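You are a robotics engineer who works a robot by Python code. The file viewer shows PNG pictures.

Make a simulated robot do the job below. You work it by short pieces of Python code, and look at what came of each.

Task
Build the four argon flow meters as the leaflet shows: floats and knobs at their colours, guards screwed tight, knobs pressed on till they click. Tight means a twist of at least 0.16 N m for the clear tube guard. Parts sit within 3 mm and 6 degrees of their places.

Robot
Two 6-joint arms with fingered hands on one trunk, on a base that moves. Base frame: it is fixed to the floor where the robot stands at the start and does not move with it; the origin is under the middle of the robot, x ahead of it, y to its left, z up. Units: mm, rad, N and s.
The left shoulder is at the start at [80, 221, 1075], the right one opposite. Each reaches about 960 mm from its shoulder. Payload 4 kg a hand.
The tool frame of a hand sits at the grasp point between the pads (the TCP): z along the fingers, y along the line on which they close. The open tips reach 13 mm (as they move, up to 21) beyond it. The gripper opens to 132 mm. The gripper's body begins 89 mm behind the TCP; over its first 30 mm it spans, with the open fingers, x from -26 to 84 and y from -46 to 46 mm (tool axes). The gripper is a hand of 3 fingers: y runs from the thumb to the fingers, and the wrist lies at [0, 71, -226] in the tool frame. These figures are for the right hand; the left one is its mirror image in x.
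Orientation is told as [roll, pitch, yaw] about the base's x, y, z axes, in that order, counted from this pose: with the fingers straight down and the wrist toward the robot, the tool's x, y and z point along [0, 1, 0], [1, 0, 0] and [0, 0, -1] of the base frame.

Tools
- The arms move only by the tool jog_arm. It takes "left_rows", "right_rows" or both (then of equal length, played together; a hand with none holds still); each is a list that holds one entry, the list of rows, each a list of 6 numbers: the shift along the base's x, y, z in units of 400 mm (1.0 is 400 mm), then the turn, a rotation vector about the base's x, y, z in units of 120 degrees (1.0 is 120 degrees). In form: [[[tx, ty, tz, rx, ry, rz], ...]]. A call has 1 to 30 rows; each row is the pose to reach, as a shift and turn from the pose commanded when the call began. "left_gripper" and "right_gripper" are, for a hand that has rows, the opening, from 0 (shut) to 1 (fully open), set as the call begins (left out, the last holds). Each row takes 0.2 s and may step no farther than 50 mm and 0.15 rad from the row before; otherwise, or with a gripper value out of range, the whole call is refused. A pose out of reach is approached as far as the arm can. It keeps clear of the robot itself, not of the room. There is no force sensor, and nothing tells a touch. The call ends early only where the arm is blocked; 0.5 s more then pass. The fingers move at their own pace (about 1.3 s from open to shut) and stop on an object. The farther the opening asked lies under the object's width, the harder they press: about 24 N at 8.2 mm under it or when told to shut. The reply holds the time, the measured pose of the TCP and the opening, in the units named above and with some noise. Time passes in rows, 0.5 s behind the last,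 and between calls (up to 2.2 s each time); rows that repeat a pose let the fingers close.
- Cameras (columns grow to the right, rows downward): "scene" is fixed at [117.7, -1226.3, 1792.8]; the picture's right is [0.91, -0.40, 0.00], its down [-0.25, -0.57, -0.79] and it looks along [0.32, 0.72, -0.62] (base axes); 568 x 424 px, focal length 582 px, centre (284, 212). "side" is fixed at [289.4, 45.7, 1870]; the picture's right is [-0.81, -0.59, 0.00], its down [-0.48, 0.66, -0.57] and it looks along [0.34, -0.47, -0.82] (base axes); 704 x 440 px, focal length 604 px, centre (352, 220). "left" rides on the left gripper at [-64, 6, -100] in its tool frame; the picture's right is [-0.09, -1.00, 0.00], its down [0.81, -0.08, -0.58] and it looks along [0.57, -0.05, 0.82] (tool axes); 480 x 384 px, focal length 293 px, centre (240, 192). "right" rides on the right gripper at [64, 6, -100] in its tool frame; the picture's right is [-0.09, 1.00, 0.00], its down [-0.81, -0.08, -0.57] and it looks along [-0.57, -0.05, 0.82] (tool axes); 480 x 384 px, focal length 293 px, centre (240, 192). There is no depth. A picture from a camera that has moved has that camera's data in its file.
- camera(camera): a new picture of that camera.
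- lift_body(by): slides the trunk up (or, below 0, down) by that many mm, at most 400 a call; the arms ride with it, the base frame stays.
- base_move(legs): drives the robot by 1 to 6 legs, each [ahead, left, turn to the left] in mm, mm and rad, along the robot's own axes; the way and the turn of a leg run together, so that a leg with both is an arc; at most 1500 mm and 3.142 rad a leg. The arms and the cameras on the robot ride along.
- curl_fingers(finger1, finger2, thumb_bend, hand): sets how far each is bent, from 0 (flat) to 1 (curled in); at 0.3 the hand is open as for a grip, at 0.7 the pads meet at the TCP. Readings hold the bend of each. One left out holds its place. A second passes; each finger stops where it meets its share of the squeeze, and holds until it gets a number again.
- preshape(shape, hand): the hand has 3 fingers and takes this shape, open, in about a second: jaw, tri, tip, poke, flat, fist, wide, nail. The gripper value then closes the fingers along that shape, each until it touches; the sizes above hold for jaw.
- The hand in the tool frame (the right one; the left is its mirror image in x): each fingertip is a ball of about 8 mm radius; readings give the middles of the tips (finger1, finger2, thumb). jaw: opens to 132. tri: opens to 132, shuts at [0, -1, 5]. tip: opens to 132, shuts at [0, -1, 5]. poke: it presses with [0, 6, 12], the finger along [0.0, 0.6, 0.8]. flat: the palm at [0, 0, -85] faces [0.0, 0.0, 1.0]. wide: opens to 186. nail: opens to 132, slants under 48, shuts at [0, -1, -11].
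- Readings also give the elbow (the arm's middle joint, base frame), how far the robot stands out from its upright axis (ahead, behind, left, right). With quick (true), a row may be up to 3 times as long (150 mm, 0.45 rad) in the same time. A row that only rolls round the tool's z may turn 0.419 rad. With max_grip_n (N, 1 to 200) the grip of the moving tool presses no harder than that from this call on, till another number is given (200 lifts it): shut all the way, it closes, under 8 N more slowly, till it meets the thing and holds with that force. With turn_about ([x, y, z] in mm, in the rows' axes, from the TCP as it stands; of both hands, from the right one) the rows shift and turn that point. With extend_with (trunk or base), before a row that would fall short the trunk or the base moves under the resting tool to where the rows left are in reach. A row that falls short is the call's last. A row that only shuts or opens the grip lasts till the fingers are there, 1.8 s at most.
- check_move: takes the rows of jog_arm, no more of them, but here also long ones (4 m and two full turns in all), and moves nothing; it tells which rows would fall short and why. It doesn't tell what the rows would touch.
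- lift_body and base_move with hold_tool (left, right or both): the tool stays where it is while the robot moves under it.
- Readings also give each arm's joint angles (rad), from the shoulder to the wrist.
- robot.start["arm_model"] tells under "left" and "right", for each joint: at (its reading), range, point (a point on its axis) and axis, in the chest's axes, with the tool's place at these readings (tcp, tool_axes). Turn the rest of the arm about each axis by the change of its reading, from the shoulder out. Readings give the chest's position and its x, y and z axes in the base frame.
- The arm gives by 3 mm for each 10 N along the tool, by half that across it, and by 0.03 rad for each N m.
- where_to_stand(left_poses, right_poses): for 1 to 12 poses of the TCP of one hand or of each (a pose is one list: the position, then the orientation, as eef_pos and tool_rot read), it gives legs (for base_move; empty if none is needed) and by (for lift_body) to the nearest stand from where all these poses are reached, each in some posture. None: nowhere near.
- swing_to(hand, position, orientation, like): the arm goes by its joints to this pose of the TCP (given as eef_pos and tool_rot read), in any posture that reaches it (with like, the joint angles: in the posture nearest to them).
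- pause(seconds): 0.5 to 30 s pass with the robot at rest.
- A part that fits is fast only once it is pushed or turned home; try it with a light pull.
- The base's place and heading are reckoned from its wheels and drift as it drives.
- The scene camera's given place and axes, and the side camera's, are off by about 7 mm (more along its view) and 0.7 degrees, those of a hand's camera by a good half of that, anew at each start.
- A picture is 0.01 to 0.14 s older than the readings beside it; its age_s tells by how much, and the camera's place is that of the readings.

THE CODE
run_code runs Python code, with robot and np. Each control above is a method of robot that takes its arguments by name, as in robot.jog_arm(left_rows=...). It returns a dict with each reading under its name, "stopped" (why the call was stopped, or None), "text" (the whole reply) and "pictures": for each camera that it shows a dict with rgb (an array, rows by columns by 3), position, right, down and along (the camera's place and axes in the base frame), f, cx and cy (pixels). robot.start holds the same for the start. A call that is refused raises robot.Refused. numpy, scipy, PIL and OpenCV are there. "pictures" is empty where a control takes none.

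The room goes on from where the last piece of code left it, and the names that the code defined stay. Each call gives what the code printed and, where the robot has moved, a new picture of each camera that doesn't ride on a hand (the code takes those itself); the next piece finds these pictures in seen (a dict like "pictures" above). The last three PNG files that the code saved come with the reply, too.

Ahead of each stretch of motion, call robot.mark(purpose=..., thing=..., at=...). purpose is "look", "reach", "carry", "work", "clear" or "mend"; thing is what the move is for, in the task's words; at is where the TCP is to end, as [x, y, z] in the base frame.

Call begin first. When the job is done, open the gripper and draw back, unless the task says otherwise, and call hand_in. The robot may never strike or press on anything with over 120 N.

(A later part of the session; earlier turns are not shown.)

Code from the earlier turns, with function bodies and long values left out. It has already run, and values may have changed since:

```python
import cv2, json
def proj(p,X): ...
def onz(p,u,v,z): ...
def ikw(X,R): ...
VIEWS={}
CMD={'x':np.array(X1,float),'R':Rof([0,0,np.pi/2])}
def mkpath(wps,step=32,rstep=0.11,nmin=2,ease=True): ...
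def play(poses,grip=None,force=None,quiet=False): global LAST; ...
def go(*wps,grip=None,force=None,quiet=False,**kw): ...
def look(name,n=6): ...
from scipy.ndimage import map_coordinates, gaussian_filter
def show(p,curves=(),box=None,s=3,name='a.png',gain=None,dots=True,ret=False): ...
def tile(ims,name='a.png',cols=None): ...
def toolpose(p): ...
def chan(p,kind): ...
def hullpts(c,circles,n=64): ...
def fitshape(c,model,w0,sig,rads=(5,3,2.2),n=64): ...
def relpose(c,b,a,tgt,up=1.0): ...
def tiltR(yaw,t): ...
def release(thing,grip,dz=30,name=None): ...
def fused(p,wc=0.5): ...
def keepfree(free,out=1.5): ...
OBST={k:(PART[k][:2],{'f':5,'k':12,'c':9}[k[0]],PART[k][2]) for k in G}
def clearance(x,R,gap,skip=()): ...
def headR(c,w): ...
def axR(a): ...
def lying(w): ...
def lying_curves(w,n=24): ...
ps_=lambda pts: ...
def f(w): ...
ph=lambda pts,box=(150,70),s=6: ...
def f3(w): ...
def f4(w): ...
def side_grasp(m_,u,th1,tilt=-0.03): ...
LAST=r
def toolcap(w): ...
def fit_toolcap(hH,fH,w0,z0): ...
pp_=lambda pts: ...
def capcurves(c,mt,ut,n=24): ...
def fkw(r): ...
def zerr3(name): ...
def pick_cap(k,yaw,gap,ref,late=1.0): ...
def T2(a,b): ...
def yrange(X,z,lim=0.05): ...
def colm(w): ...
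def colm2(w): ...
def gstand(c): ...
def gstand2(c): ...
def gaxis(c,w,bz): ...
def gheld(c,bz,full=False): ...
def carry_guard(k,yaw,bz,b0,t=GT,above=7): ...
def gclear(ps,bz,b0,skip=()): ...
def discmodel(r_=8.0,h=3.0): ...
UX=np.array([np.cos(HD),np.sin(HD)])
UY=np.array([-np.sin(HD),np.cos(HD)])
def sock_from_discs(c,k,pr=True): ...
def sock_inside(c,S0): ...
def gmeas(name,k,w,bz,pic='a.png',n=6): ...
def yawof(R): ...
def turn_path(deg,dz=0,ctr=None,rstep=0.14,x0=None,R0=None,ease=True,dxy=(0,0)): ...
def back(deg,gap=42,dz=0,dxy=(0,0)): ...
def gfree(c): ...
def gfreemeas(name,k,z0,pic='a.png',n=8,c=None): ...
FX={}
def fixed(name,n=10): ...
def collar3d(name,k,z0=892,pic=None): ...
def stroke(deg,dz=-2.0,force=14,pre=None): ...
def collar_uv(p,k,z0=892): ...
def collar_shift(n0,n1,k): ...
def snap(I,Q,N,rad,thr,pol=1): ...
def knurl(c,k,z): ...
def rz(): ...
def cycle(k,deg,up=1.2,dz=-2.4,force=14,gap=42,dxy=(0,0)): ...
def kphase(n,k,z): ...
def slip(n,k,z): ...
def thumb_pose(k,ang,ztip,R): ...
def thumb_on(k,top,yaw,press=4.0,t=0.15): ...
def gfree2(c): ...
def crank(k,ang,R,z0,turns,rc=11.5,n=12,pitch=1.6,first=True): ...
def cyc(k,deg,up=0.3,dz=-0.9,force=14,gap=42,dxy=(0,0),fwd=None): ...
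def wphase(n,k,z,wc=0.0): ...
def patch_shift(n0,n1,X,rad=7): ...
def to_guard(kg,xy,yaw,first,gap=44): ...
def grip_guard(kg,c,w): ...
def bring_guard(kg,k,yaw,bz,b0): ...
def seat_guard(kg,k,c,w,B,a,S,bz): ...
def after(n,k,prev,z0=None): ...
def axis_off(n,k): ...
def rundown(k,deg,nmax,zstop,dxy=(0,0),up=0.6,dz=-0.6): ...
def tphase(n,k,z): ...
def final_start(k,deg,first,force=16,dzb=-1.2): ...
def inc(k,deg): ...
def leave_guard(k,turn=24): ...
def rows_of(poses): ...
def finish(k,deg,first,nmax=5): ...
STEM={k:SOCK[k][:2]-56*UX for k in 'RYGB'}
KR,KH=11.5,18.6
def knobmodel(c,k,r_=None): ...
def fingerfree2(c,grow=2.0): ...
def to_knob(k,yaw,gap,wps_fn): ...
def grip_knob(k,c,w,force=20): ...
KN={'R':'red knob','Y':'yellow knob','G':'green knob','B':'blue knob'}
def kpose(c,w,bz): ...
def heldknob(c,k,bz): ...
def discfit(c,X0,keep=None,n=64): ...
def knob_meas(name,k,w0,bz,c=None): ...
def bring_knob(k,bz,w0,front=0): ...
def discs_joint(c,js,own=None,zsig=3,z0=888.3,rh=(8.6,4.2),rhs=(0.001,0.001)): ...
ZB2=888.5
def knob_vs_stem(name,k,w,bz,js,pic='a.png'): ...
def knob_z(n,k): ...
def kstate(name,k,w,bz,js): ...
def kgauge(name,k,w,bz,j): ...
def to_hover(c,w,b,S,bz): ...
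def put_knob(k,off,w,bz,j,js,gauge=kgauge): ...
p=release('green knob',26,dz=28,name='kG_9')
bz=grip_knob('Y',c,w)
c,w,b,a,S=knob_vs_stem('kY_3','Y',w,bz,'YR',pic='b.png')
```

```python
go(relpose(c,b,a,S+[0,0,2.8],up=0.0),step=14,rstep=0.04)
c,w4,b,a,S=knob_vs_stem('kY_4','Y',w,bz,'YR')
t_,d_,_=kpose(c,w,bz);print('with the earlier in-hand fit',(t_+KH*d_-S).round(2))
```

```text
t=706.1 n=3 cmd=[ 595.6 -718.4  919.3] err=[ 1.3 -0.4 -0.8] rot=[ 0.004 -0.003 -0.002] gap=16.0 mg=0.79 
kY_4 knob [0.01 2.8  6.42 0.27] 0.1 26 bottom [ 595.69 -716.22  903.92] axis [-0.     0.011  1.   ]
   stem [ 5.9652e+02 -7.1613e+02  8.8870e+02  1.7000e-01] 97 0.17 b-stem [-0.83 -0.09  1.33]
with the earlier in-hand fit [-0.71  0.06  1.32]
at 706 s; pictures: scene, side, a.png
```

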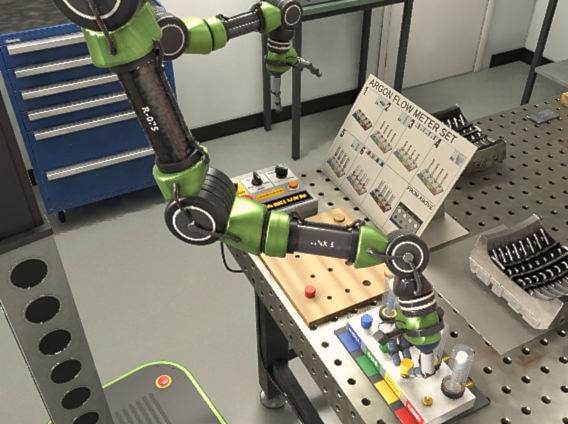

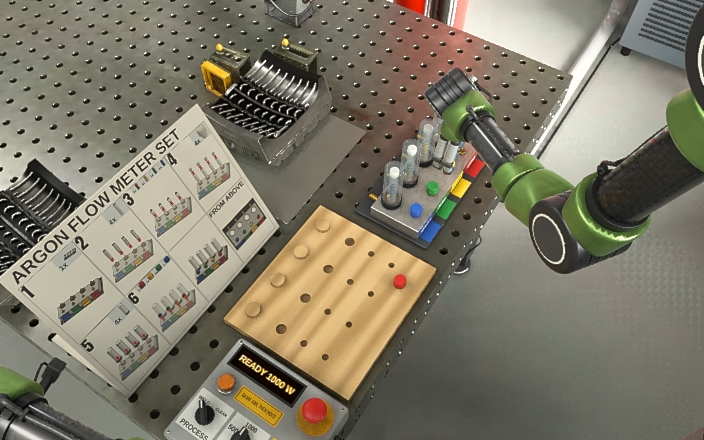

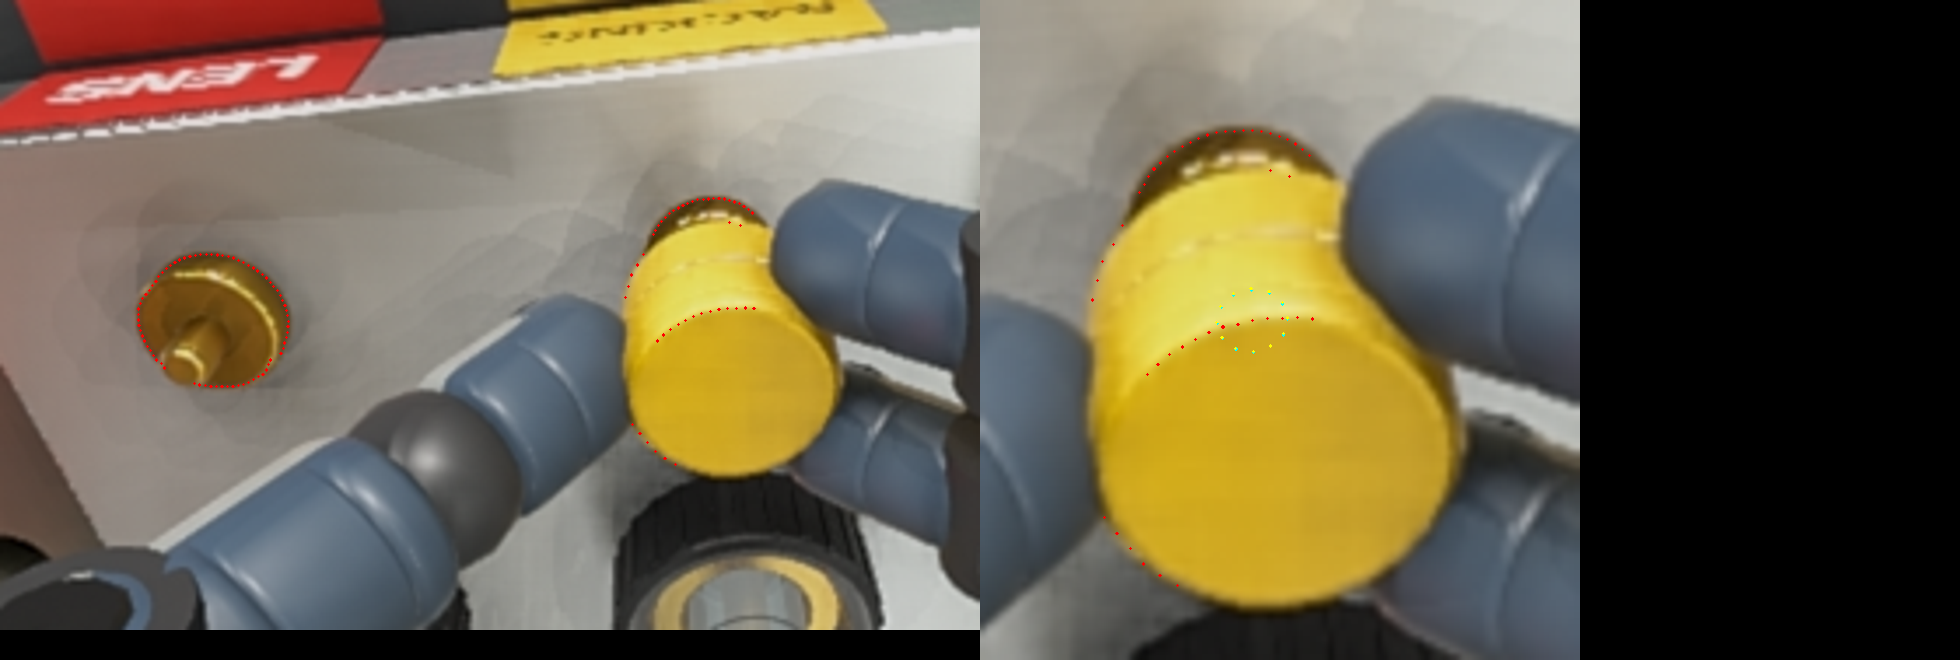

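```python
ok=put_knob('Y',[-0.85,0.0,1.5],w,bz,'R','YR')
```

```text
t=707.3 n=4 cmd=[ 596.4 -718.4  913.5] err=[ 0.7 -0.8 -0.7] rot=[ 0.005 -0.002 -0.006] gap=16.0 mg=0.85 
(0.15788009693255844, array([-0.1, -0.7,  1.3])) [[12.5, 14.9, 3.4], [-11.8, 15.7, 4.8], [0.1, -15.6, 4.0]]
kY_5 knob [-0.14  2.86  6.71 -2.75] 0.19 30 bottom [ 597.22 -716.28  898.26] axis [-0.03   0.012  0.999]
   stem [ 5.9615e+02 -7.1588e+02  8.8836e+02 -1.5000e-01] 93 0.19 b-stem [ 1.07 -0.4  -3.99]
t=708.4 n=4 cmd=[ 596.4 -718.4  900.2] err=[0.1 0.2 5.8] rot=[-0.001 -0.004 -0.002] gap=17.4 mg=0.88 
kY_7 cmd z 900.2 hand z [906.5 906.  906. ] press N~ 20 knob in hand [ 1.77  3.11  4.16  0.57 10.76] bottom z 895.41 [[12.0, 15.0, 3.0], [-12.0, 15.0, 4.0], [-0.0, -15.0, 2.0]]
(892.3, [-0.6, 2.8, 5.1, 3.2])
t=709.6 n=3 cmd=[ 596.4 -718.4  909.8] err=[ 1.  -1.8 -2.4] rot=[ 0.004 -0.002 -0.001] gap=16.9 mg=0.88 
kY_8 cmd z 909.8 hand z [908.3 907.4 907.7] press N~ -7 knob in hand [ 1.23  3.07  5.53 -0.1  13.15] bottom z 894.68 [[12.0, 15.0, 3.0], [-12.0, 15.0, 5.0], [-0.0, -15.0, 2.0]]
(892.75, [0.1, 2.9, 6.2, 0.6]) rise 0.45
at 710 s; pictures: scene, side, a.png, b.png
```

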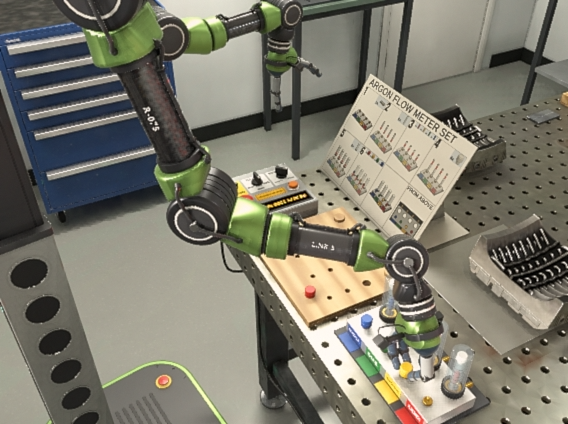

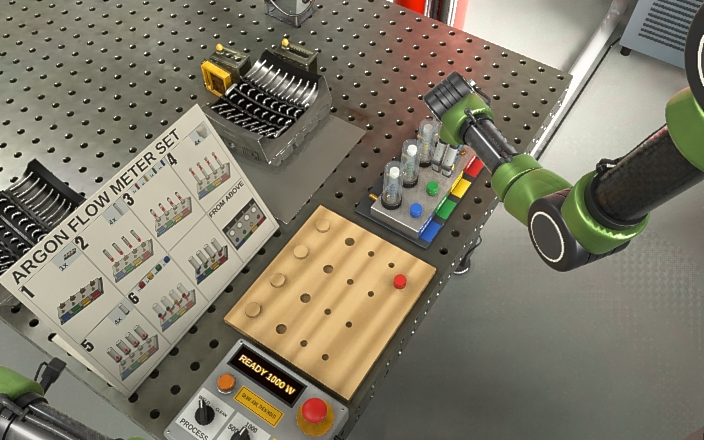

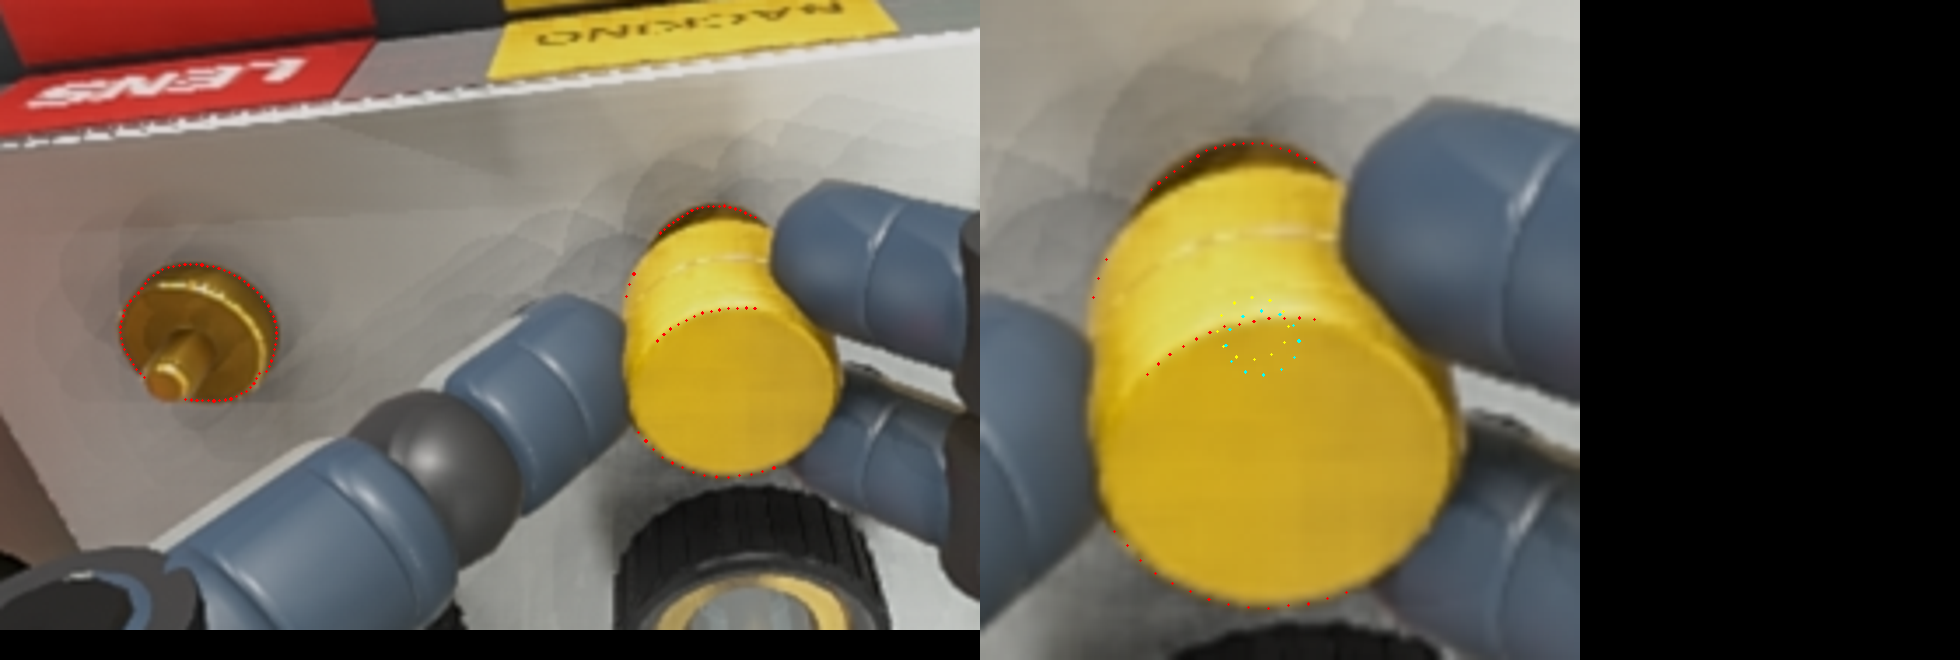

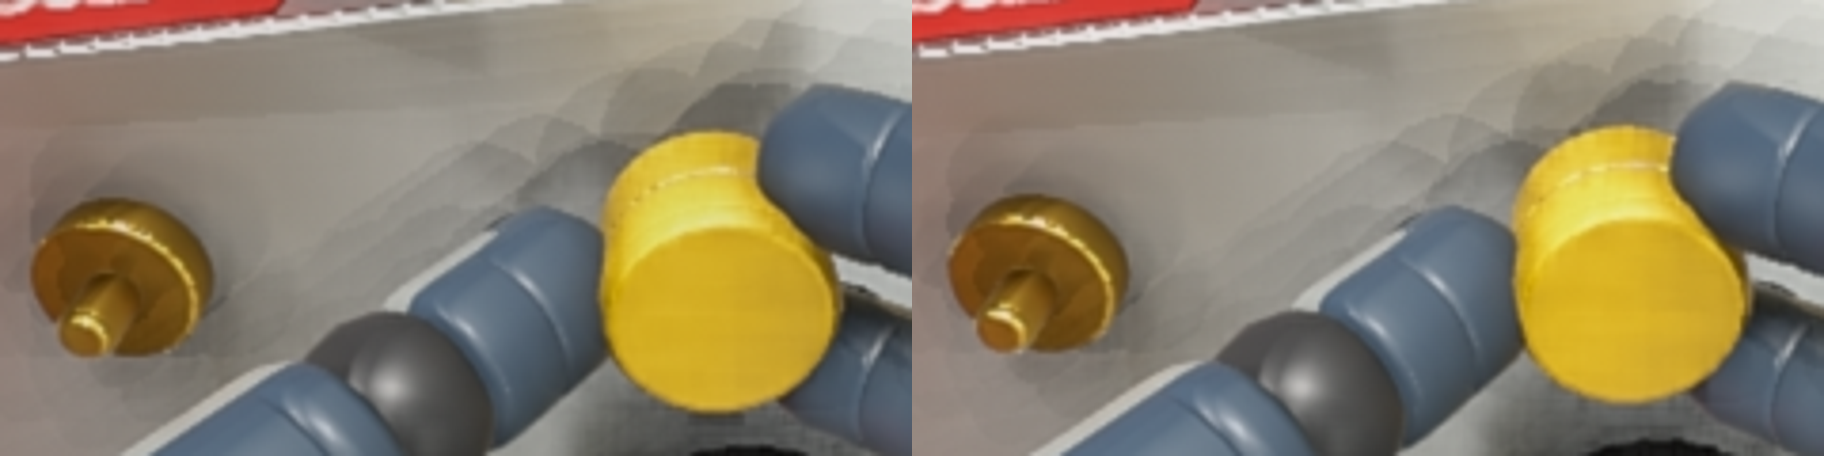

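```python
p=release('yellow knob',26,dz=28,name='kY_9');OBST['nY']=(STEM['Y'].copy(),11.7,912.0)
show(p,box=(60,60,360,260),s=3,name='b.png')
c,w=to_knob('R',95,26,lambda x,g,Rk:[(np.array([572,-610,x[2]+1]),Rk(0.3)),(g+[7,-40,46],Rk(0.9))])
```

```text
t=711.8 n=4 cmd=[ 596.4 -718.4  937.8] err=[ 0.9 -0.3 -1.1] rot=[ 0.004 -0.002 -0.001] gap=25.4 mg=0.81 
10 clear (10.1, 'kR') margin 0.46
t=714.3 n=10 cmd=[ 532.4 -447.4  907.9] err=[-0.6  0.   1.2] rot=[-0.001 -0.    -0.004] gap=25.4 mg=0.46 
[ 531.8  -444.66] 0.34 63 shift [-0.4  0.6] (0.5853585559668772, array([0.3, 1.2, 0.3]))
at 714 s; pictures: scene, side, b.png, a.png
```

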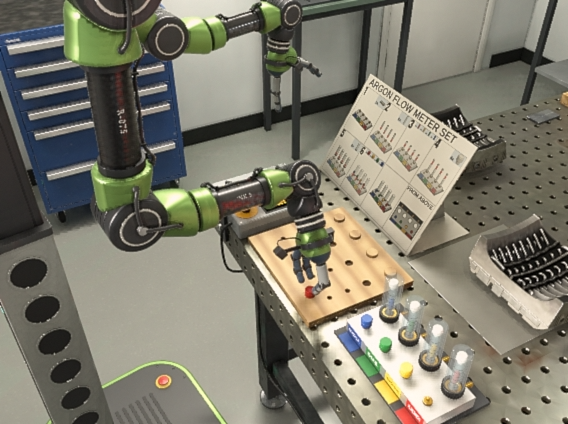

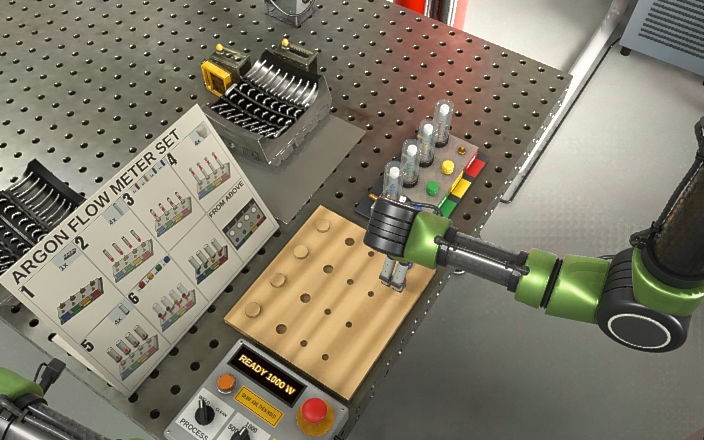

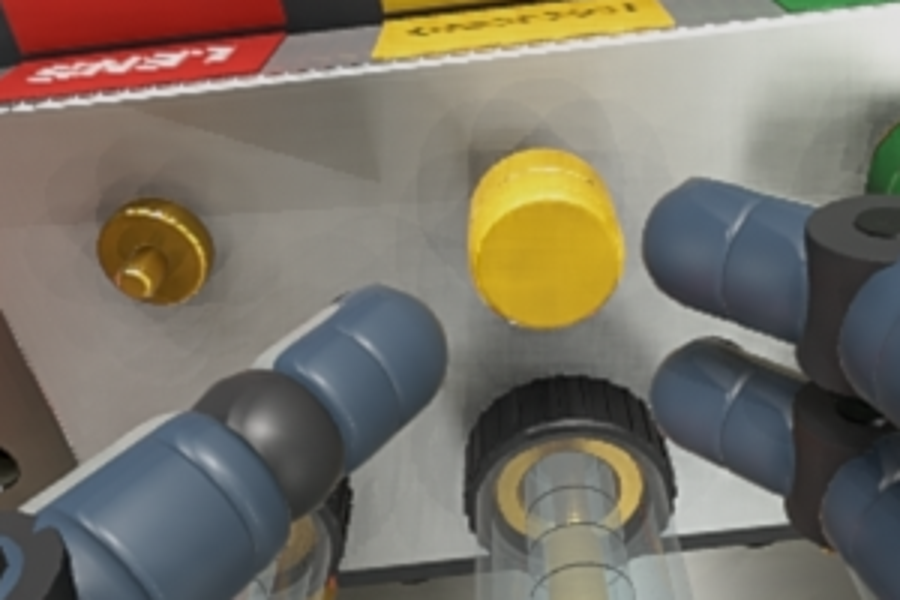

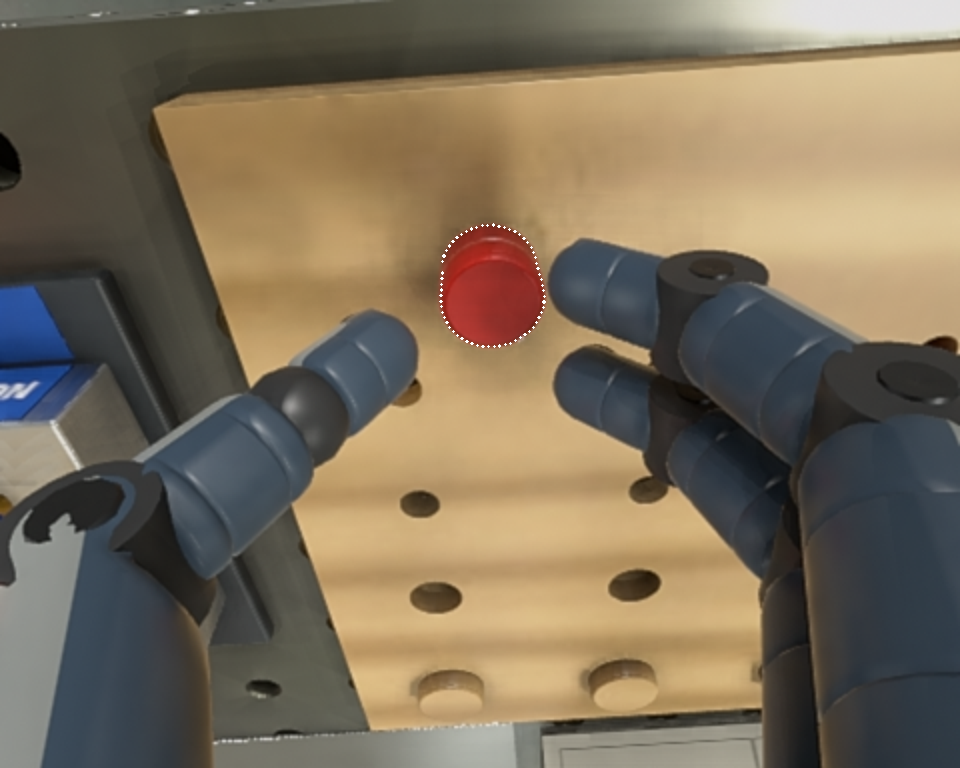

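```python
bz=grip_knob('R',c,w)
assert 12<LAST['right_finger_gap']<20
c,w,b,a,E=knob_meas('kR_2','R',[-1,3,3,0],bz,c=fused(VIEWS['kR_2'],0.25))
KT=0.05;bring_knob('R',bz,w);KT=0.03
c,w,b,a,S=knob_vs_stem('kR_3','R',w,bz,'R',pic='b.png')
```

```text
t=715.5 n=3 cmd=[ 532.2 -446.8  884.5] err=[ 0.5 -0.4 -1.5] rot=[-0.001 -0.    -0.004] gap=25.4 mg=0.48 
in tool [0.04 2.45 3.1 ] 0.15 61 (-0.8396243478860015, array([-0.3, -1.5, -0.7]))
t=716.8 n=1 cmd=[ 532.2 -446.8  884.5] err=[ 0.5  0.1 -1. ] rot=[-0.001 -0.    -0.004] gap=16.5 mg=0.51 
[[11.8, 14.0, 3.5], [-12.0, 15.8, 5.0], [-0.2, -13.7, 2.8]] (-0.39399295368806025, array([-0.1, -1. , -0.2]))
bz 14.34
kR_2 knob [ 0.18  4.41 11.54 -0.5 ] 0.16 38 bottom [ 531.46 -443.89  869.95] axis [-0.012  0.085  0.996]
15 clear (18.2, 'tR') margin 0.43
t=720.4 n=15 cmd=[ 600.5 -786.8  950.5] err=[ 1.1 -0.8  1.9] rot=[ 0.003  0.002 -0.   ] gap=15.8 mg=0.43 
[[11.8, 14.0, 3.5], [-12.0, 15.8, 5.0], [-0.2, -13.7, 2.8]]
kR_3 knob [ 0.24  4.23  8.96 -1.04] 0.06 38 bottom [ 600.65 -783.84  937.16] axis [-0.012  0.036  0.999]
   stem [ 599.23 -781.99  888.05    0.  ] 66 0.12 b-stem [ 1.42 -1.85 35.2 ]
at 720 s; pictures: scene, side, a.png, b.png
```

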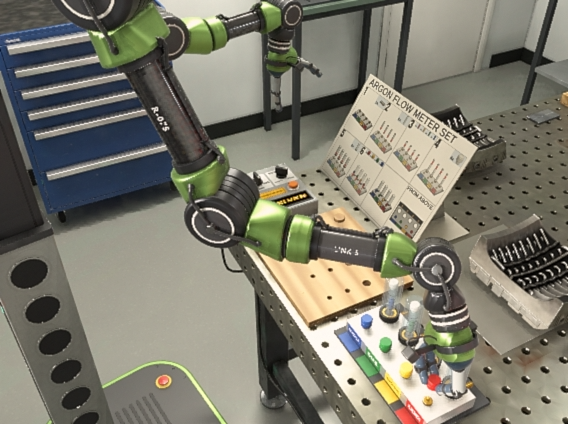

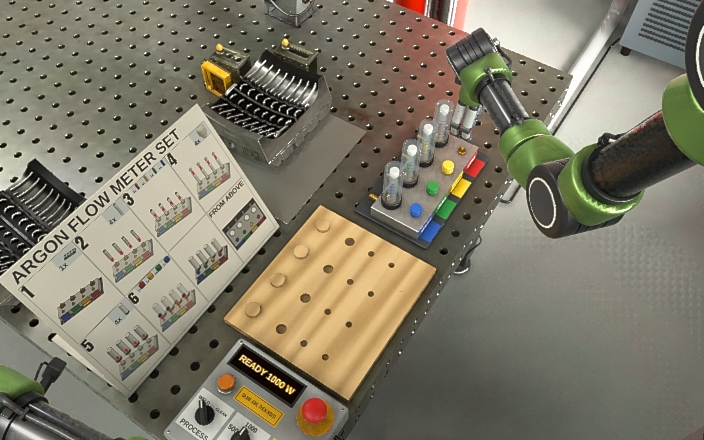

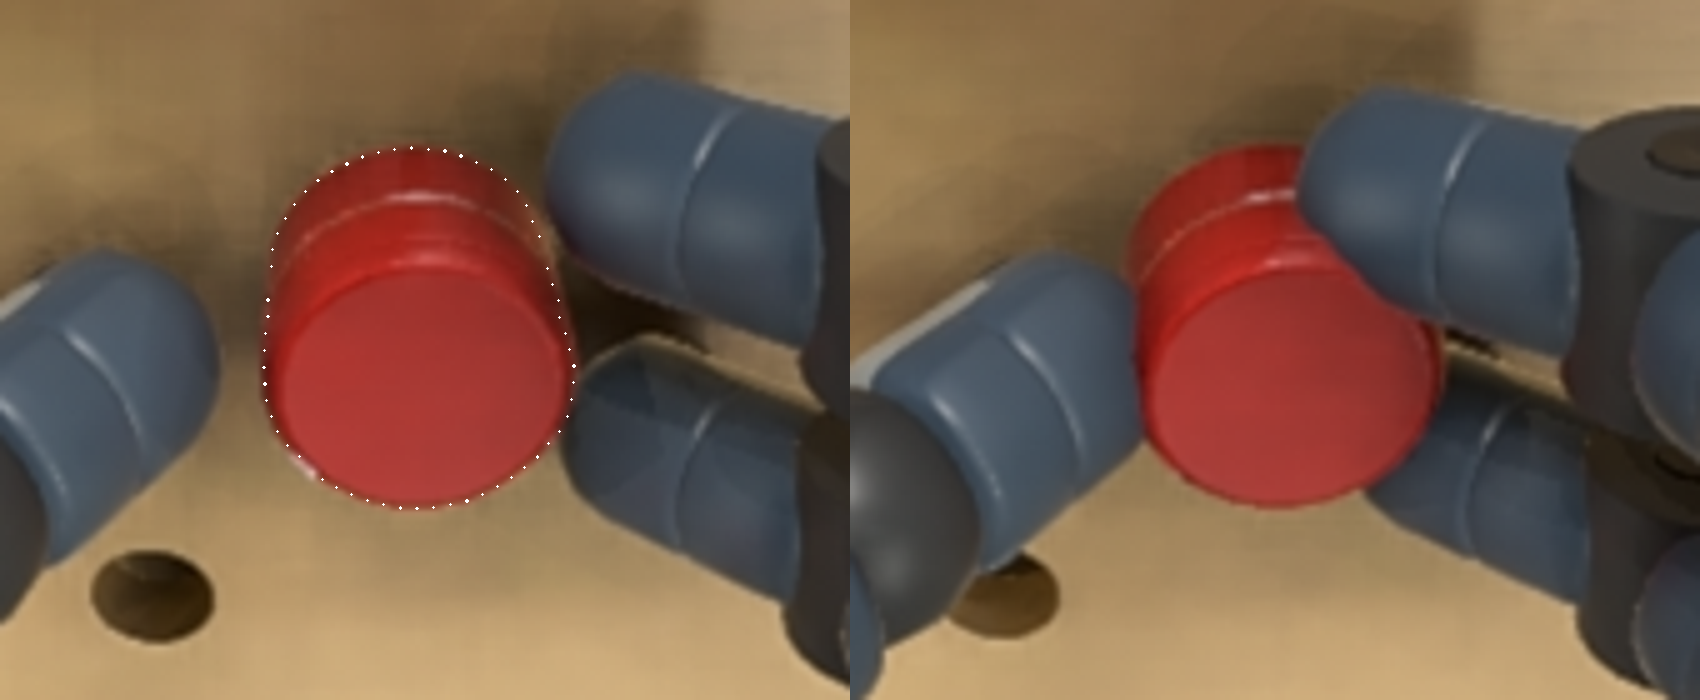

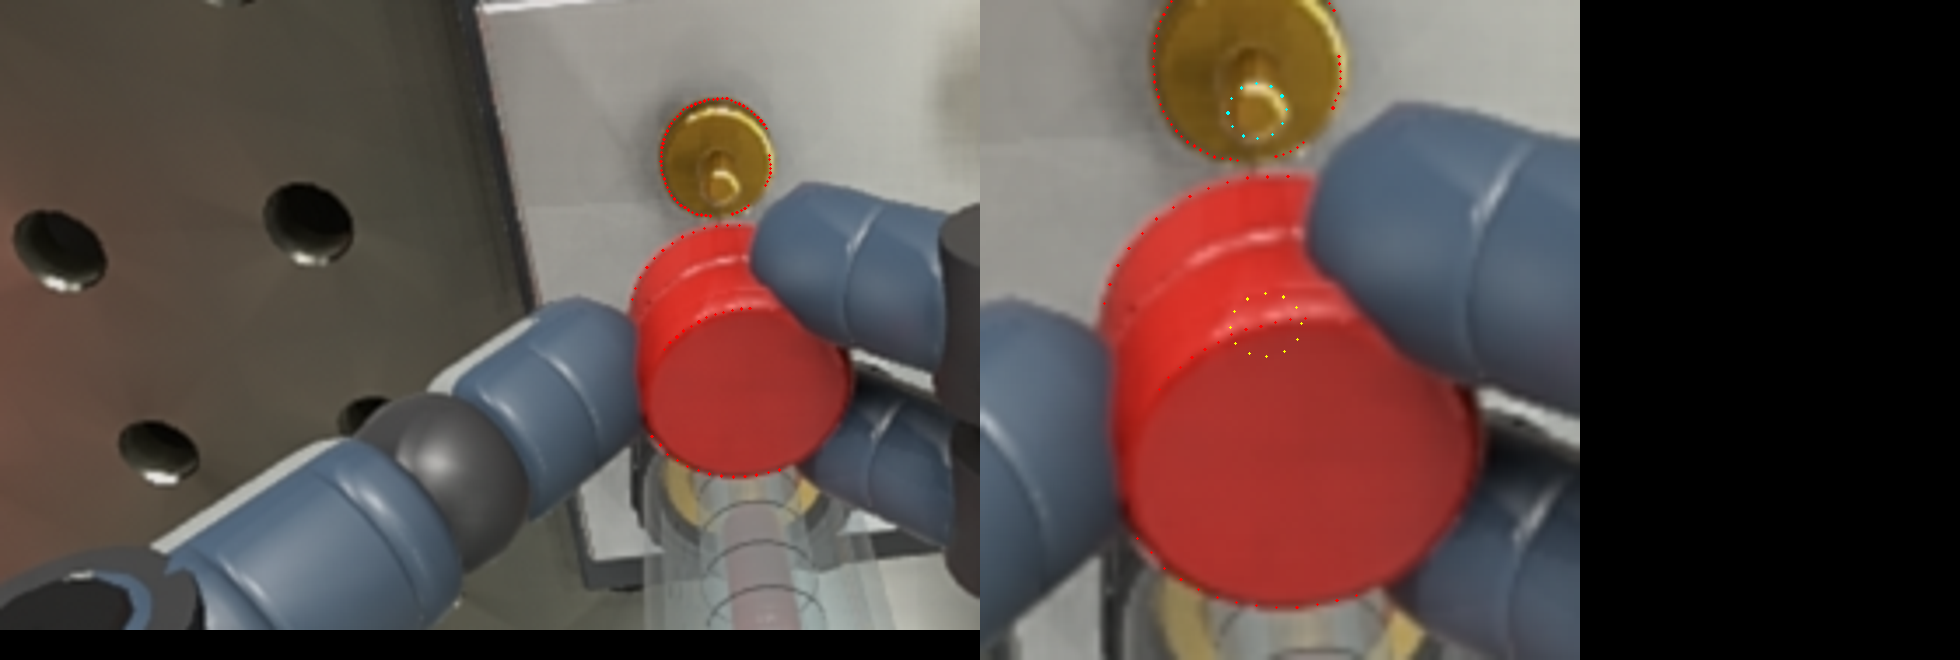

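```python
to_hover(c,w,b,S+[-0.2,0,0.5],bz)
c,w4,b,a,S=knob_vs_stem('kR_4','R',w,bz,'R')
t_,d_,_=kpose(c,w,bz);print('with the earlier in-hand fit',(t_+KH*d_-S).round(2))
for n_,k,js,w_,bz_ in(('kB_4','B','B',[-1.99,2.98,4.92,-0.12],15.54),('kG_4','G','G',[-1.13,2.99,7.95,-1.88],14.37),('kY_4','Y','Y',[0.01,2.78,5.52,-0.4],15.21)):
    c_=fused(VIEWS[n_]);kf=keepfree(fingerfree2(c_));t,d,R_=kpose(c_,np.array(w_),bz_);Hk=hullpts(c_,[(t,KR+0.9,R_),(t+KH*d,KR+0.9,R_)])[0].astype(np.float32)
    out_=lambda Q:np.array([cv2.pointPolygonTest(Hk,(float(q[0]),float(q[1])),False)<0 for q in Q])
    v,E1,e=fitshape(c_,lambda v:[([(np.r_[v[:2],v[2]],8.58,None),(np.r_[v[:2],v[2]+4.7],8.58,None),(np.r_[v[:2],v[2]+5.3],8.0,None)],'brass',1,20,lambda Q,N:kf(Q,N)&out_(Q))],[*STEM[k],ZB2],[3,3,0.8],rads=(5,3,2.2),n=80)
    print(n_,'own disc only',v.round(2),(t+KH*d-v-[0,0,13.9]).round(2))
```

```text
t=721.4 n=3 cmd=[ 598.9 -785.3  918.3] err=[ 0.2 -0.9 -0. ] rot=[ 0.001  0.001 -0.   ] gap=16.1 mg=0.85 
kR_4 knob [ 0.33  3.95  8.18 -0.23] 0.08 30 bottom [ 598.3  -782.2   904.44] axis [-0.007  0.007  1.   ]
   stem [ 599.38 -782.04  888.4     0.  ] 22 0.06 b-stem [-1.08 -0.16  2.14]
with the earlier in-hand fit [-0.84 -0.01  2.17]
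kB_4 own disc only [ 588.59 -583.36  888.34] [1.82 1.12 3.04]
kG_4 own disc only [ 592.59 -649.93  888.3 ] [-0.25  0.65  3.36]
kY_4 own disc only [ 596.68 -716.21  888.36] [-0.87  0.15  1.66]
at 721 s; pictures: scene, side, a.png
```

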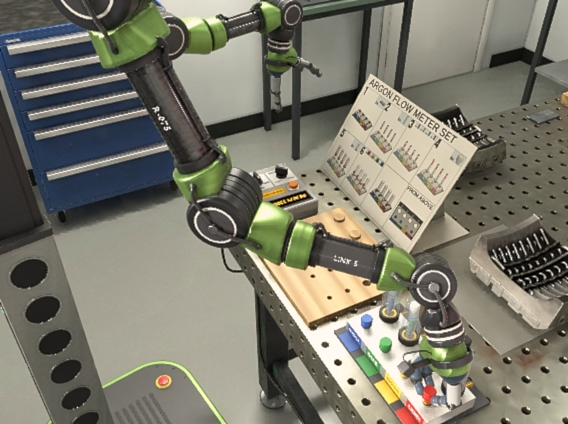

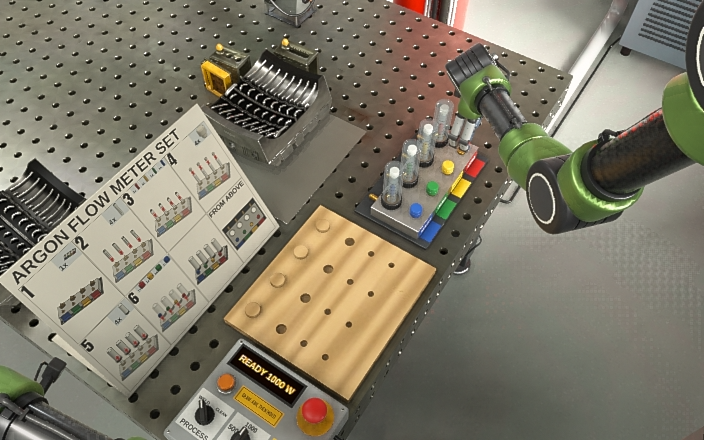

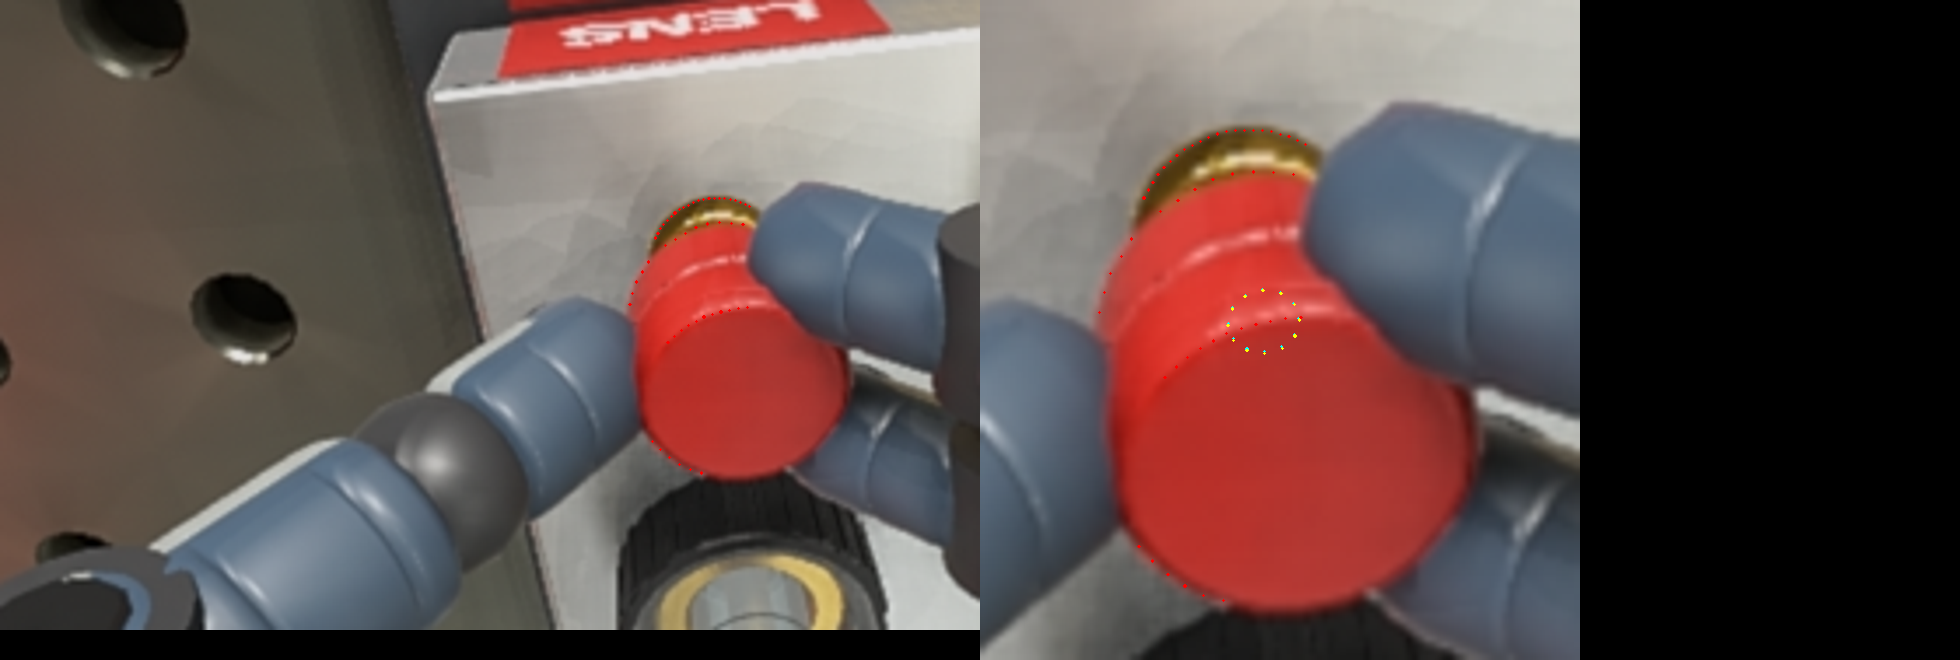

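```python
def edge_x(c,d0=29.):
    I=gaussian_filter(chan(c,'R'),0.5);d=d0
    for rad in(12,4):
        P=np.array([np.r_[STEM['R']-d*UX+s_*UY,ZB2-1] for s_ in np.arange(-18,18.1,1.5)]);Q=proj(c,P);N=np.tile([0.12,0.99],(len(Q),1));U,ok=snap(I,Q,N,rad,15,1)
        X=np.array([onz(c,u_,v_,ZB2-1)[:2] for u_,v_ in U[ok]]);d=float(np.median((STEM['R']-X)@UX))
    return d,int(ok.sum())
dE=edge_x(c);print(dE,edge_x(fused(VIEWS['kR_3'])));EOFF=dE[0]+(S[:2]-STEM['R'])@UX;print(EOFF)
def rgauge(name,k,w,bz,j):
    c=fused(VIEWS[name],0.0);q,E,e=fitshape(c,heldknob(c,k,bz),w,[2,2,2,1.5],rads=(5,3.5,2.5,2.2));t,d,R=kpose(c,q,bz);mid=t+0.4*KH*d
    S_=STEM['R']+(EOFF-edge_x(c,dE[0])[0])*UX;o=np.array(c['position']);u=mid-o;s=((S_-o[:2])@UX)/(u[:2]@UX);return round(float(o[2]+s*u[2]-0.6*KH),2),q.round(1).tolist()
ok=put_knob('R',[-0.85,-0.05,2.2],w,bz,None,'R',gauge=rgauge)
```

```text
(27.0567629590519, 25) (27.133457800036727, 25)
26.349923253036287
t=722.6 n=4 cmd=[ 599.7 -785.2  911.8] err=[ 0.8 -0.4 -0.8] rot=[ 0.001  0.001 -0.   ] gap=16.1 mg=0.88 
(-0.2674326235614141, array([-0.6, -0.8,  0.6])) [[11.8, 14.0, 3.5], [-12.0, 15.8, 5.0], [-0.2, -13.7, 2.8]]
kR_5 knob [ 0.28  3.96  9.13 -1.72] 0.12 29 bottom [ 599.85 -782.06  897.42] axis [-0.021  0.015  1.   ]
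   stem [ 600.07 -781.66  888.5     0.  ] 0 0.0 b-stem [-0.23 -0.4  -4.98]
t=723.7 n=4 cmd=[ 599.7 -785.2  899.3] err=[0.6 0.1 6.3] rot=[-0.004 -0.     0.001] gap=16.8 mg=0.90 
kR_7 cmd z 899.3 hand z [906.4 905.6 905.7] press N~ 22 knob in hand [ 0.89  4.08  7.46 -1.95 12.31] bottom z 893.6 [[12.0, 14.0, 4.0], [-13.0, 15.0, 5.0], [-0.0, -14.0, 3.0]]
(892.84, [-0.2, 3.8, 8.2, -1.2])
t=725.0 n=3 cmd=[ 599.7 -785.2  909.3] err=[-0.5  0.6 -3.6] rot=[-0.004  0.002  0.001] gap=16.1 mg=0.90 
kR_8 cmd z 909.3 hand z [907.2 905.7 907.4] press N~ -8 knob in hand [ 0.85  3.32  7.82 -2.34 13.69] bottom z 893.09 [[12.0, 13.0, 4.0], [-13.0, 15.0, 5.0], [-0.0, -15.0, 2.0]]
(892.52, [0.5, 3.2, 7.9, -2.2]) rise -0.32
at 725 s; pictures: scene, side, a.png, b.png
```

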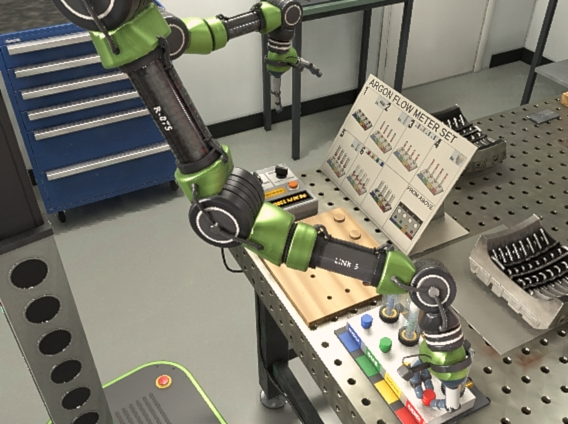

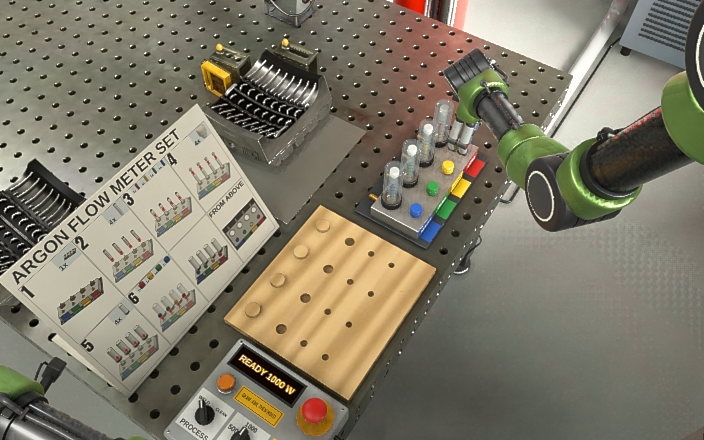

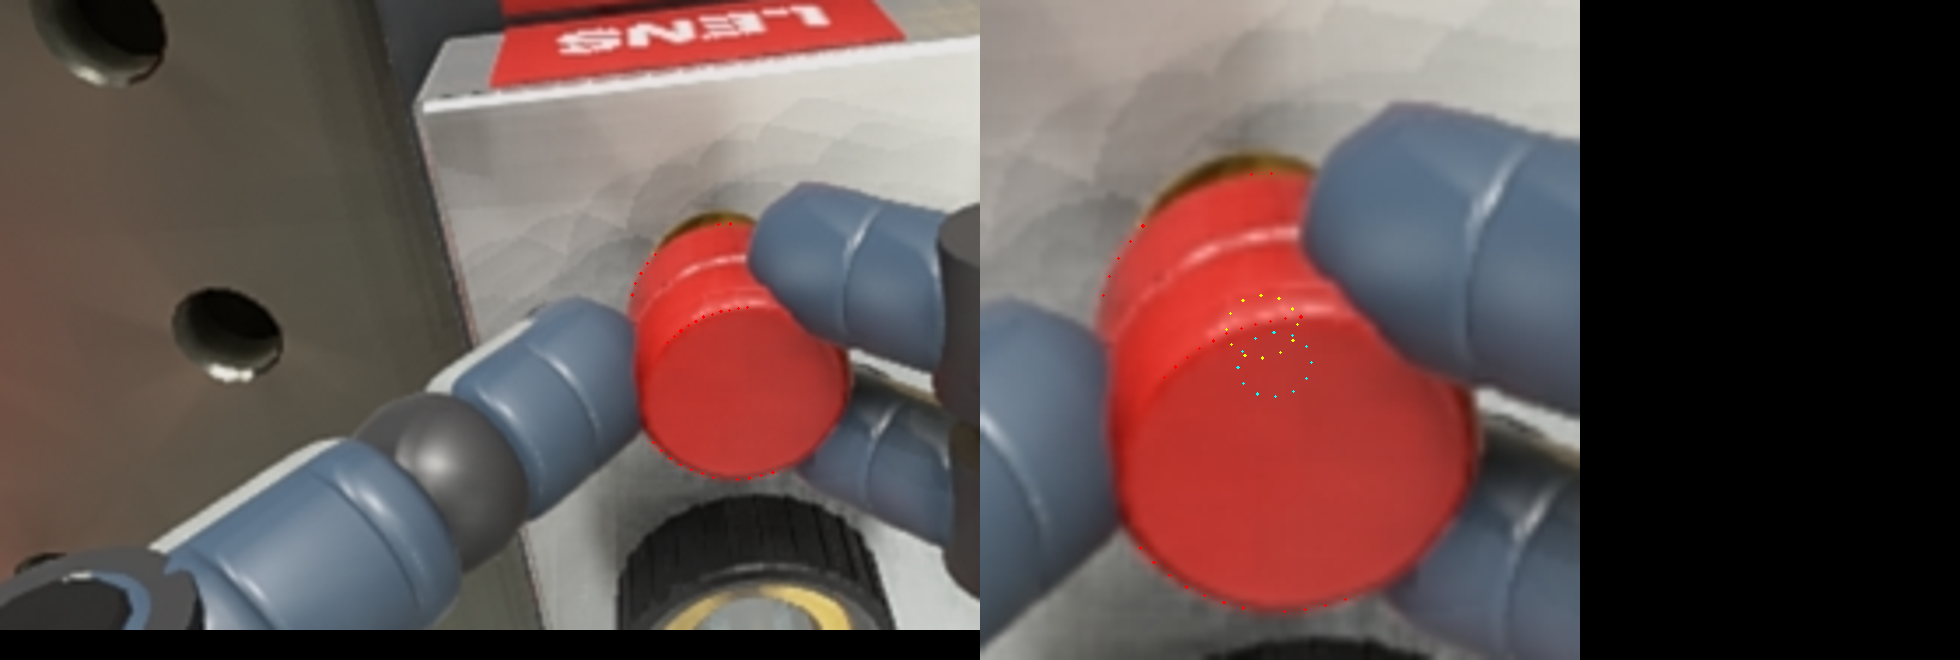

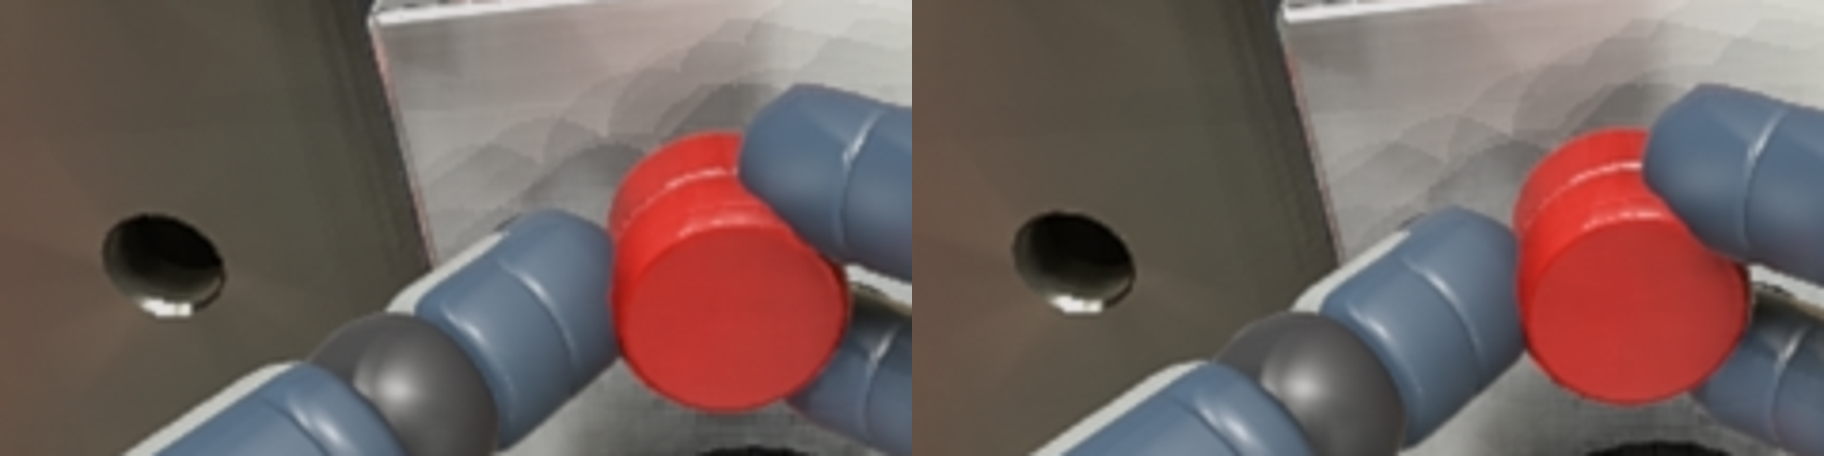

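```python
p=release('red knob',26,dz=28,name='kR_9');OBST['nR']=(STEM['R'].copy(),11.7,912.0)
T=np.array([505.,-745,1025]);R=tiltR(93,0.03)
ps=mkpath([(CMD['x']+[-30,8,42],CMD['R']),(T,R)],step=30);print(min(clearance(a_,b_,132) for a_,b_ in ps),clearance(CMD['x'],CMD['R'],50),min(ikw(*p_)[1] for p_ in ps))
robot.mark(purpose='clear',thing='red knob',at=T.tolist())
r=play(ps,grip=132)
c=fused(look('final',8));fixed('final')
print([(k,collar3d('final',k,z0=889)[0],knob_z('final',k)) for k in 'BGYR'])
show(c,s=3,name='a.png')
tile([show(FX['final']['scene'],box=(330,265,500,424),s=5.5,ret=True),show(FX['final']['side'],box=(350,85,500,250),s=5.3,ret=True)],'b.png')
```

```text
t=727.1 n=4 cmd=[ 599.7 -785.2  937.3] err=[ 0.6 -2.  -1. ] rot=[-0.002  0.001 -0.   ] gap=27.1 mg=0.85 
(23.6, 'tY') (16.1, 'tY') 0.6511277696098148
t=728.7 n=6 cmd=[ 505. -745. 1025.] err=[ 1.4  0.9 -0.4] rot=[ 0.001 -0.004  0.001] gap=131.4 mg=0.65 
[('B', array([ 646.1 , -582.61,  887.39]), (array([ 589.4 , -584.33,  893.09]), [12, 40])), ('G', array([ 648.83, -647.71,  888.92]), (array([ 593.24, -651.3 ,  891.82]), [30, 40])), ('Y', array([ 652.68, -713.7 ,  888.73]), (array([ 597.77, -716.29,  896.33]), [1, 24])), ('R', array([ 656.37, -779.8 ,  888.27]), (array([ 599.92, -783.31,  891.71]), [40, 40]))]
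at 729 s; pictures: scene, side, a.png, b.png
```

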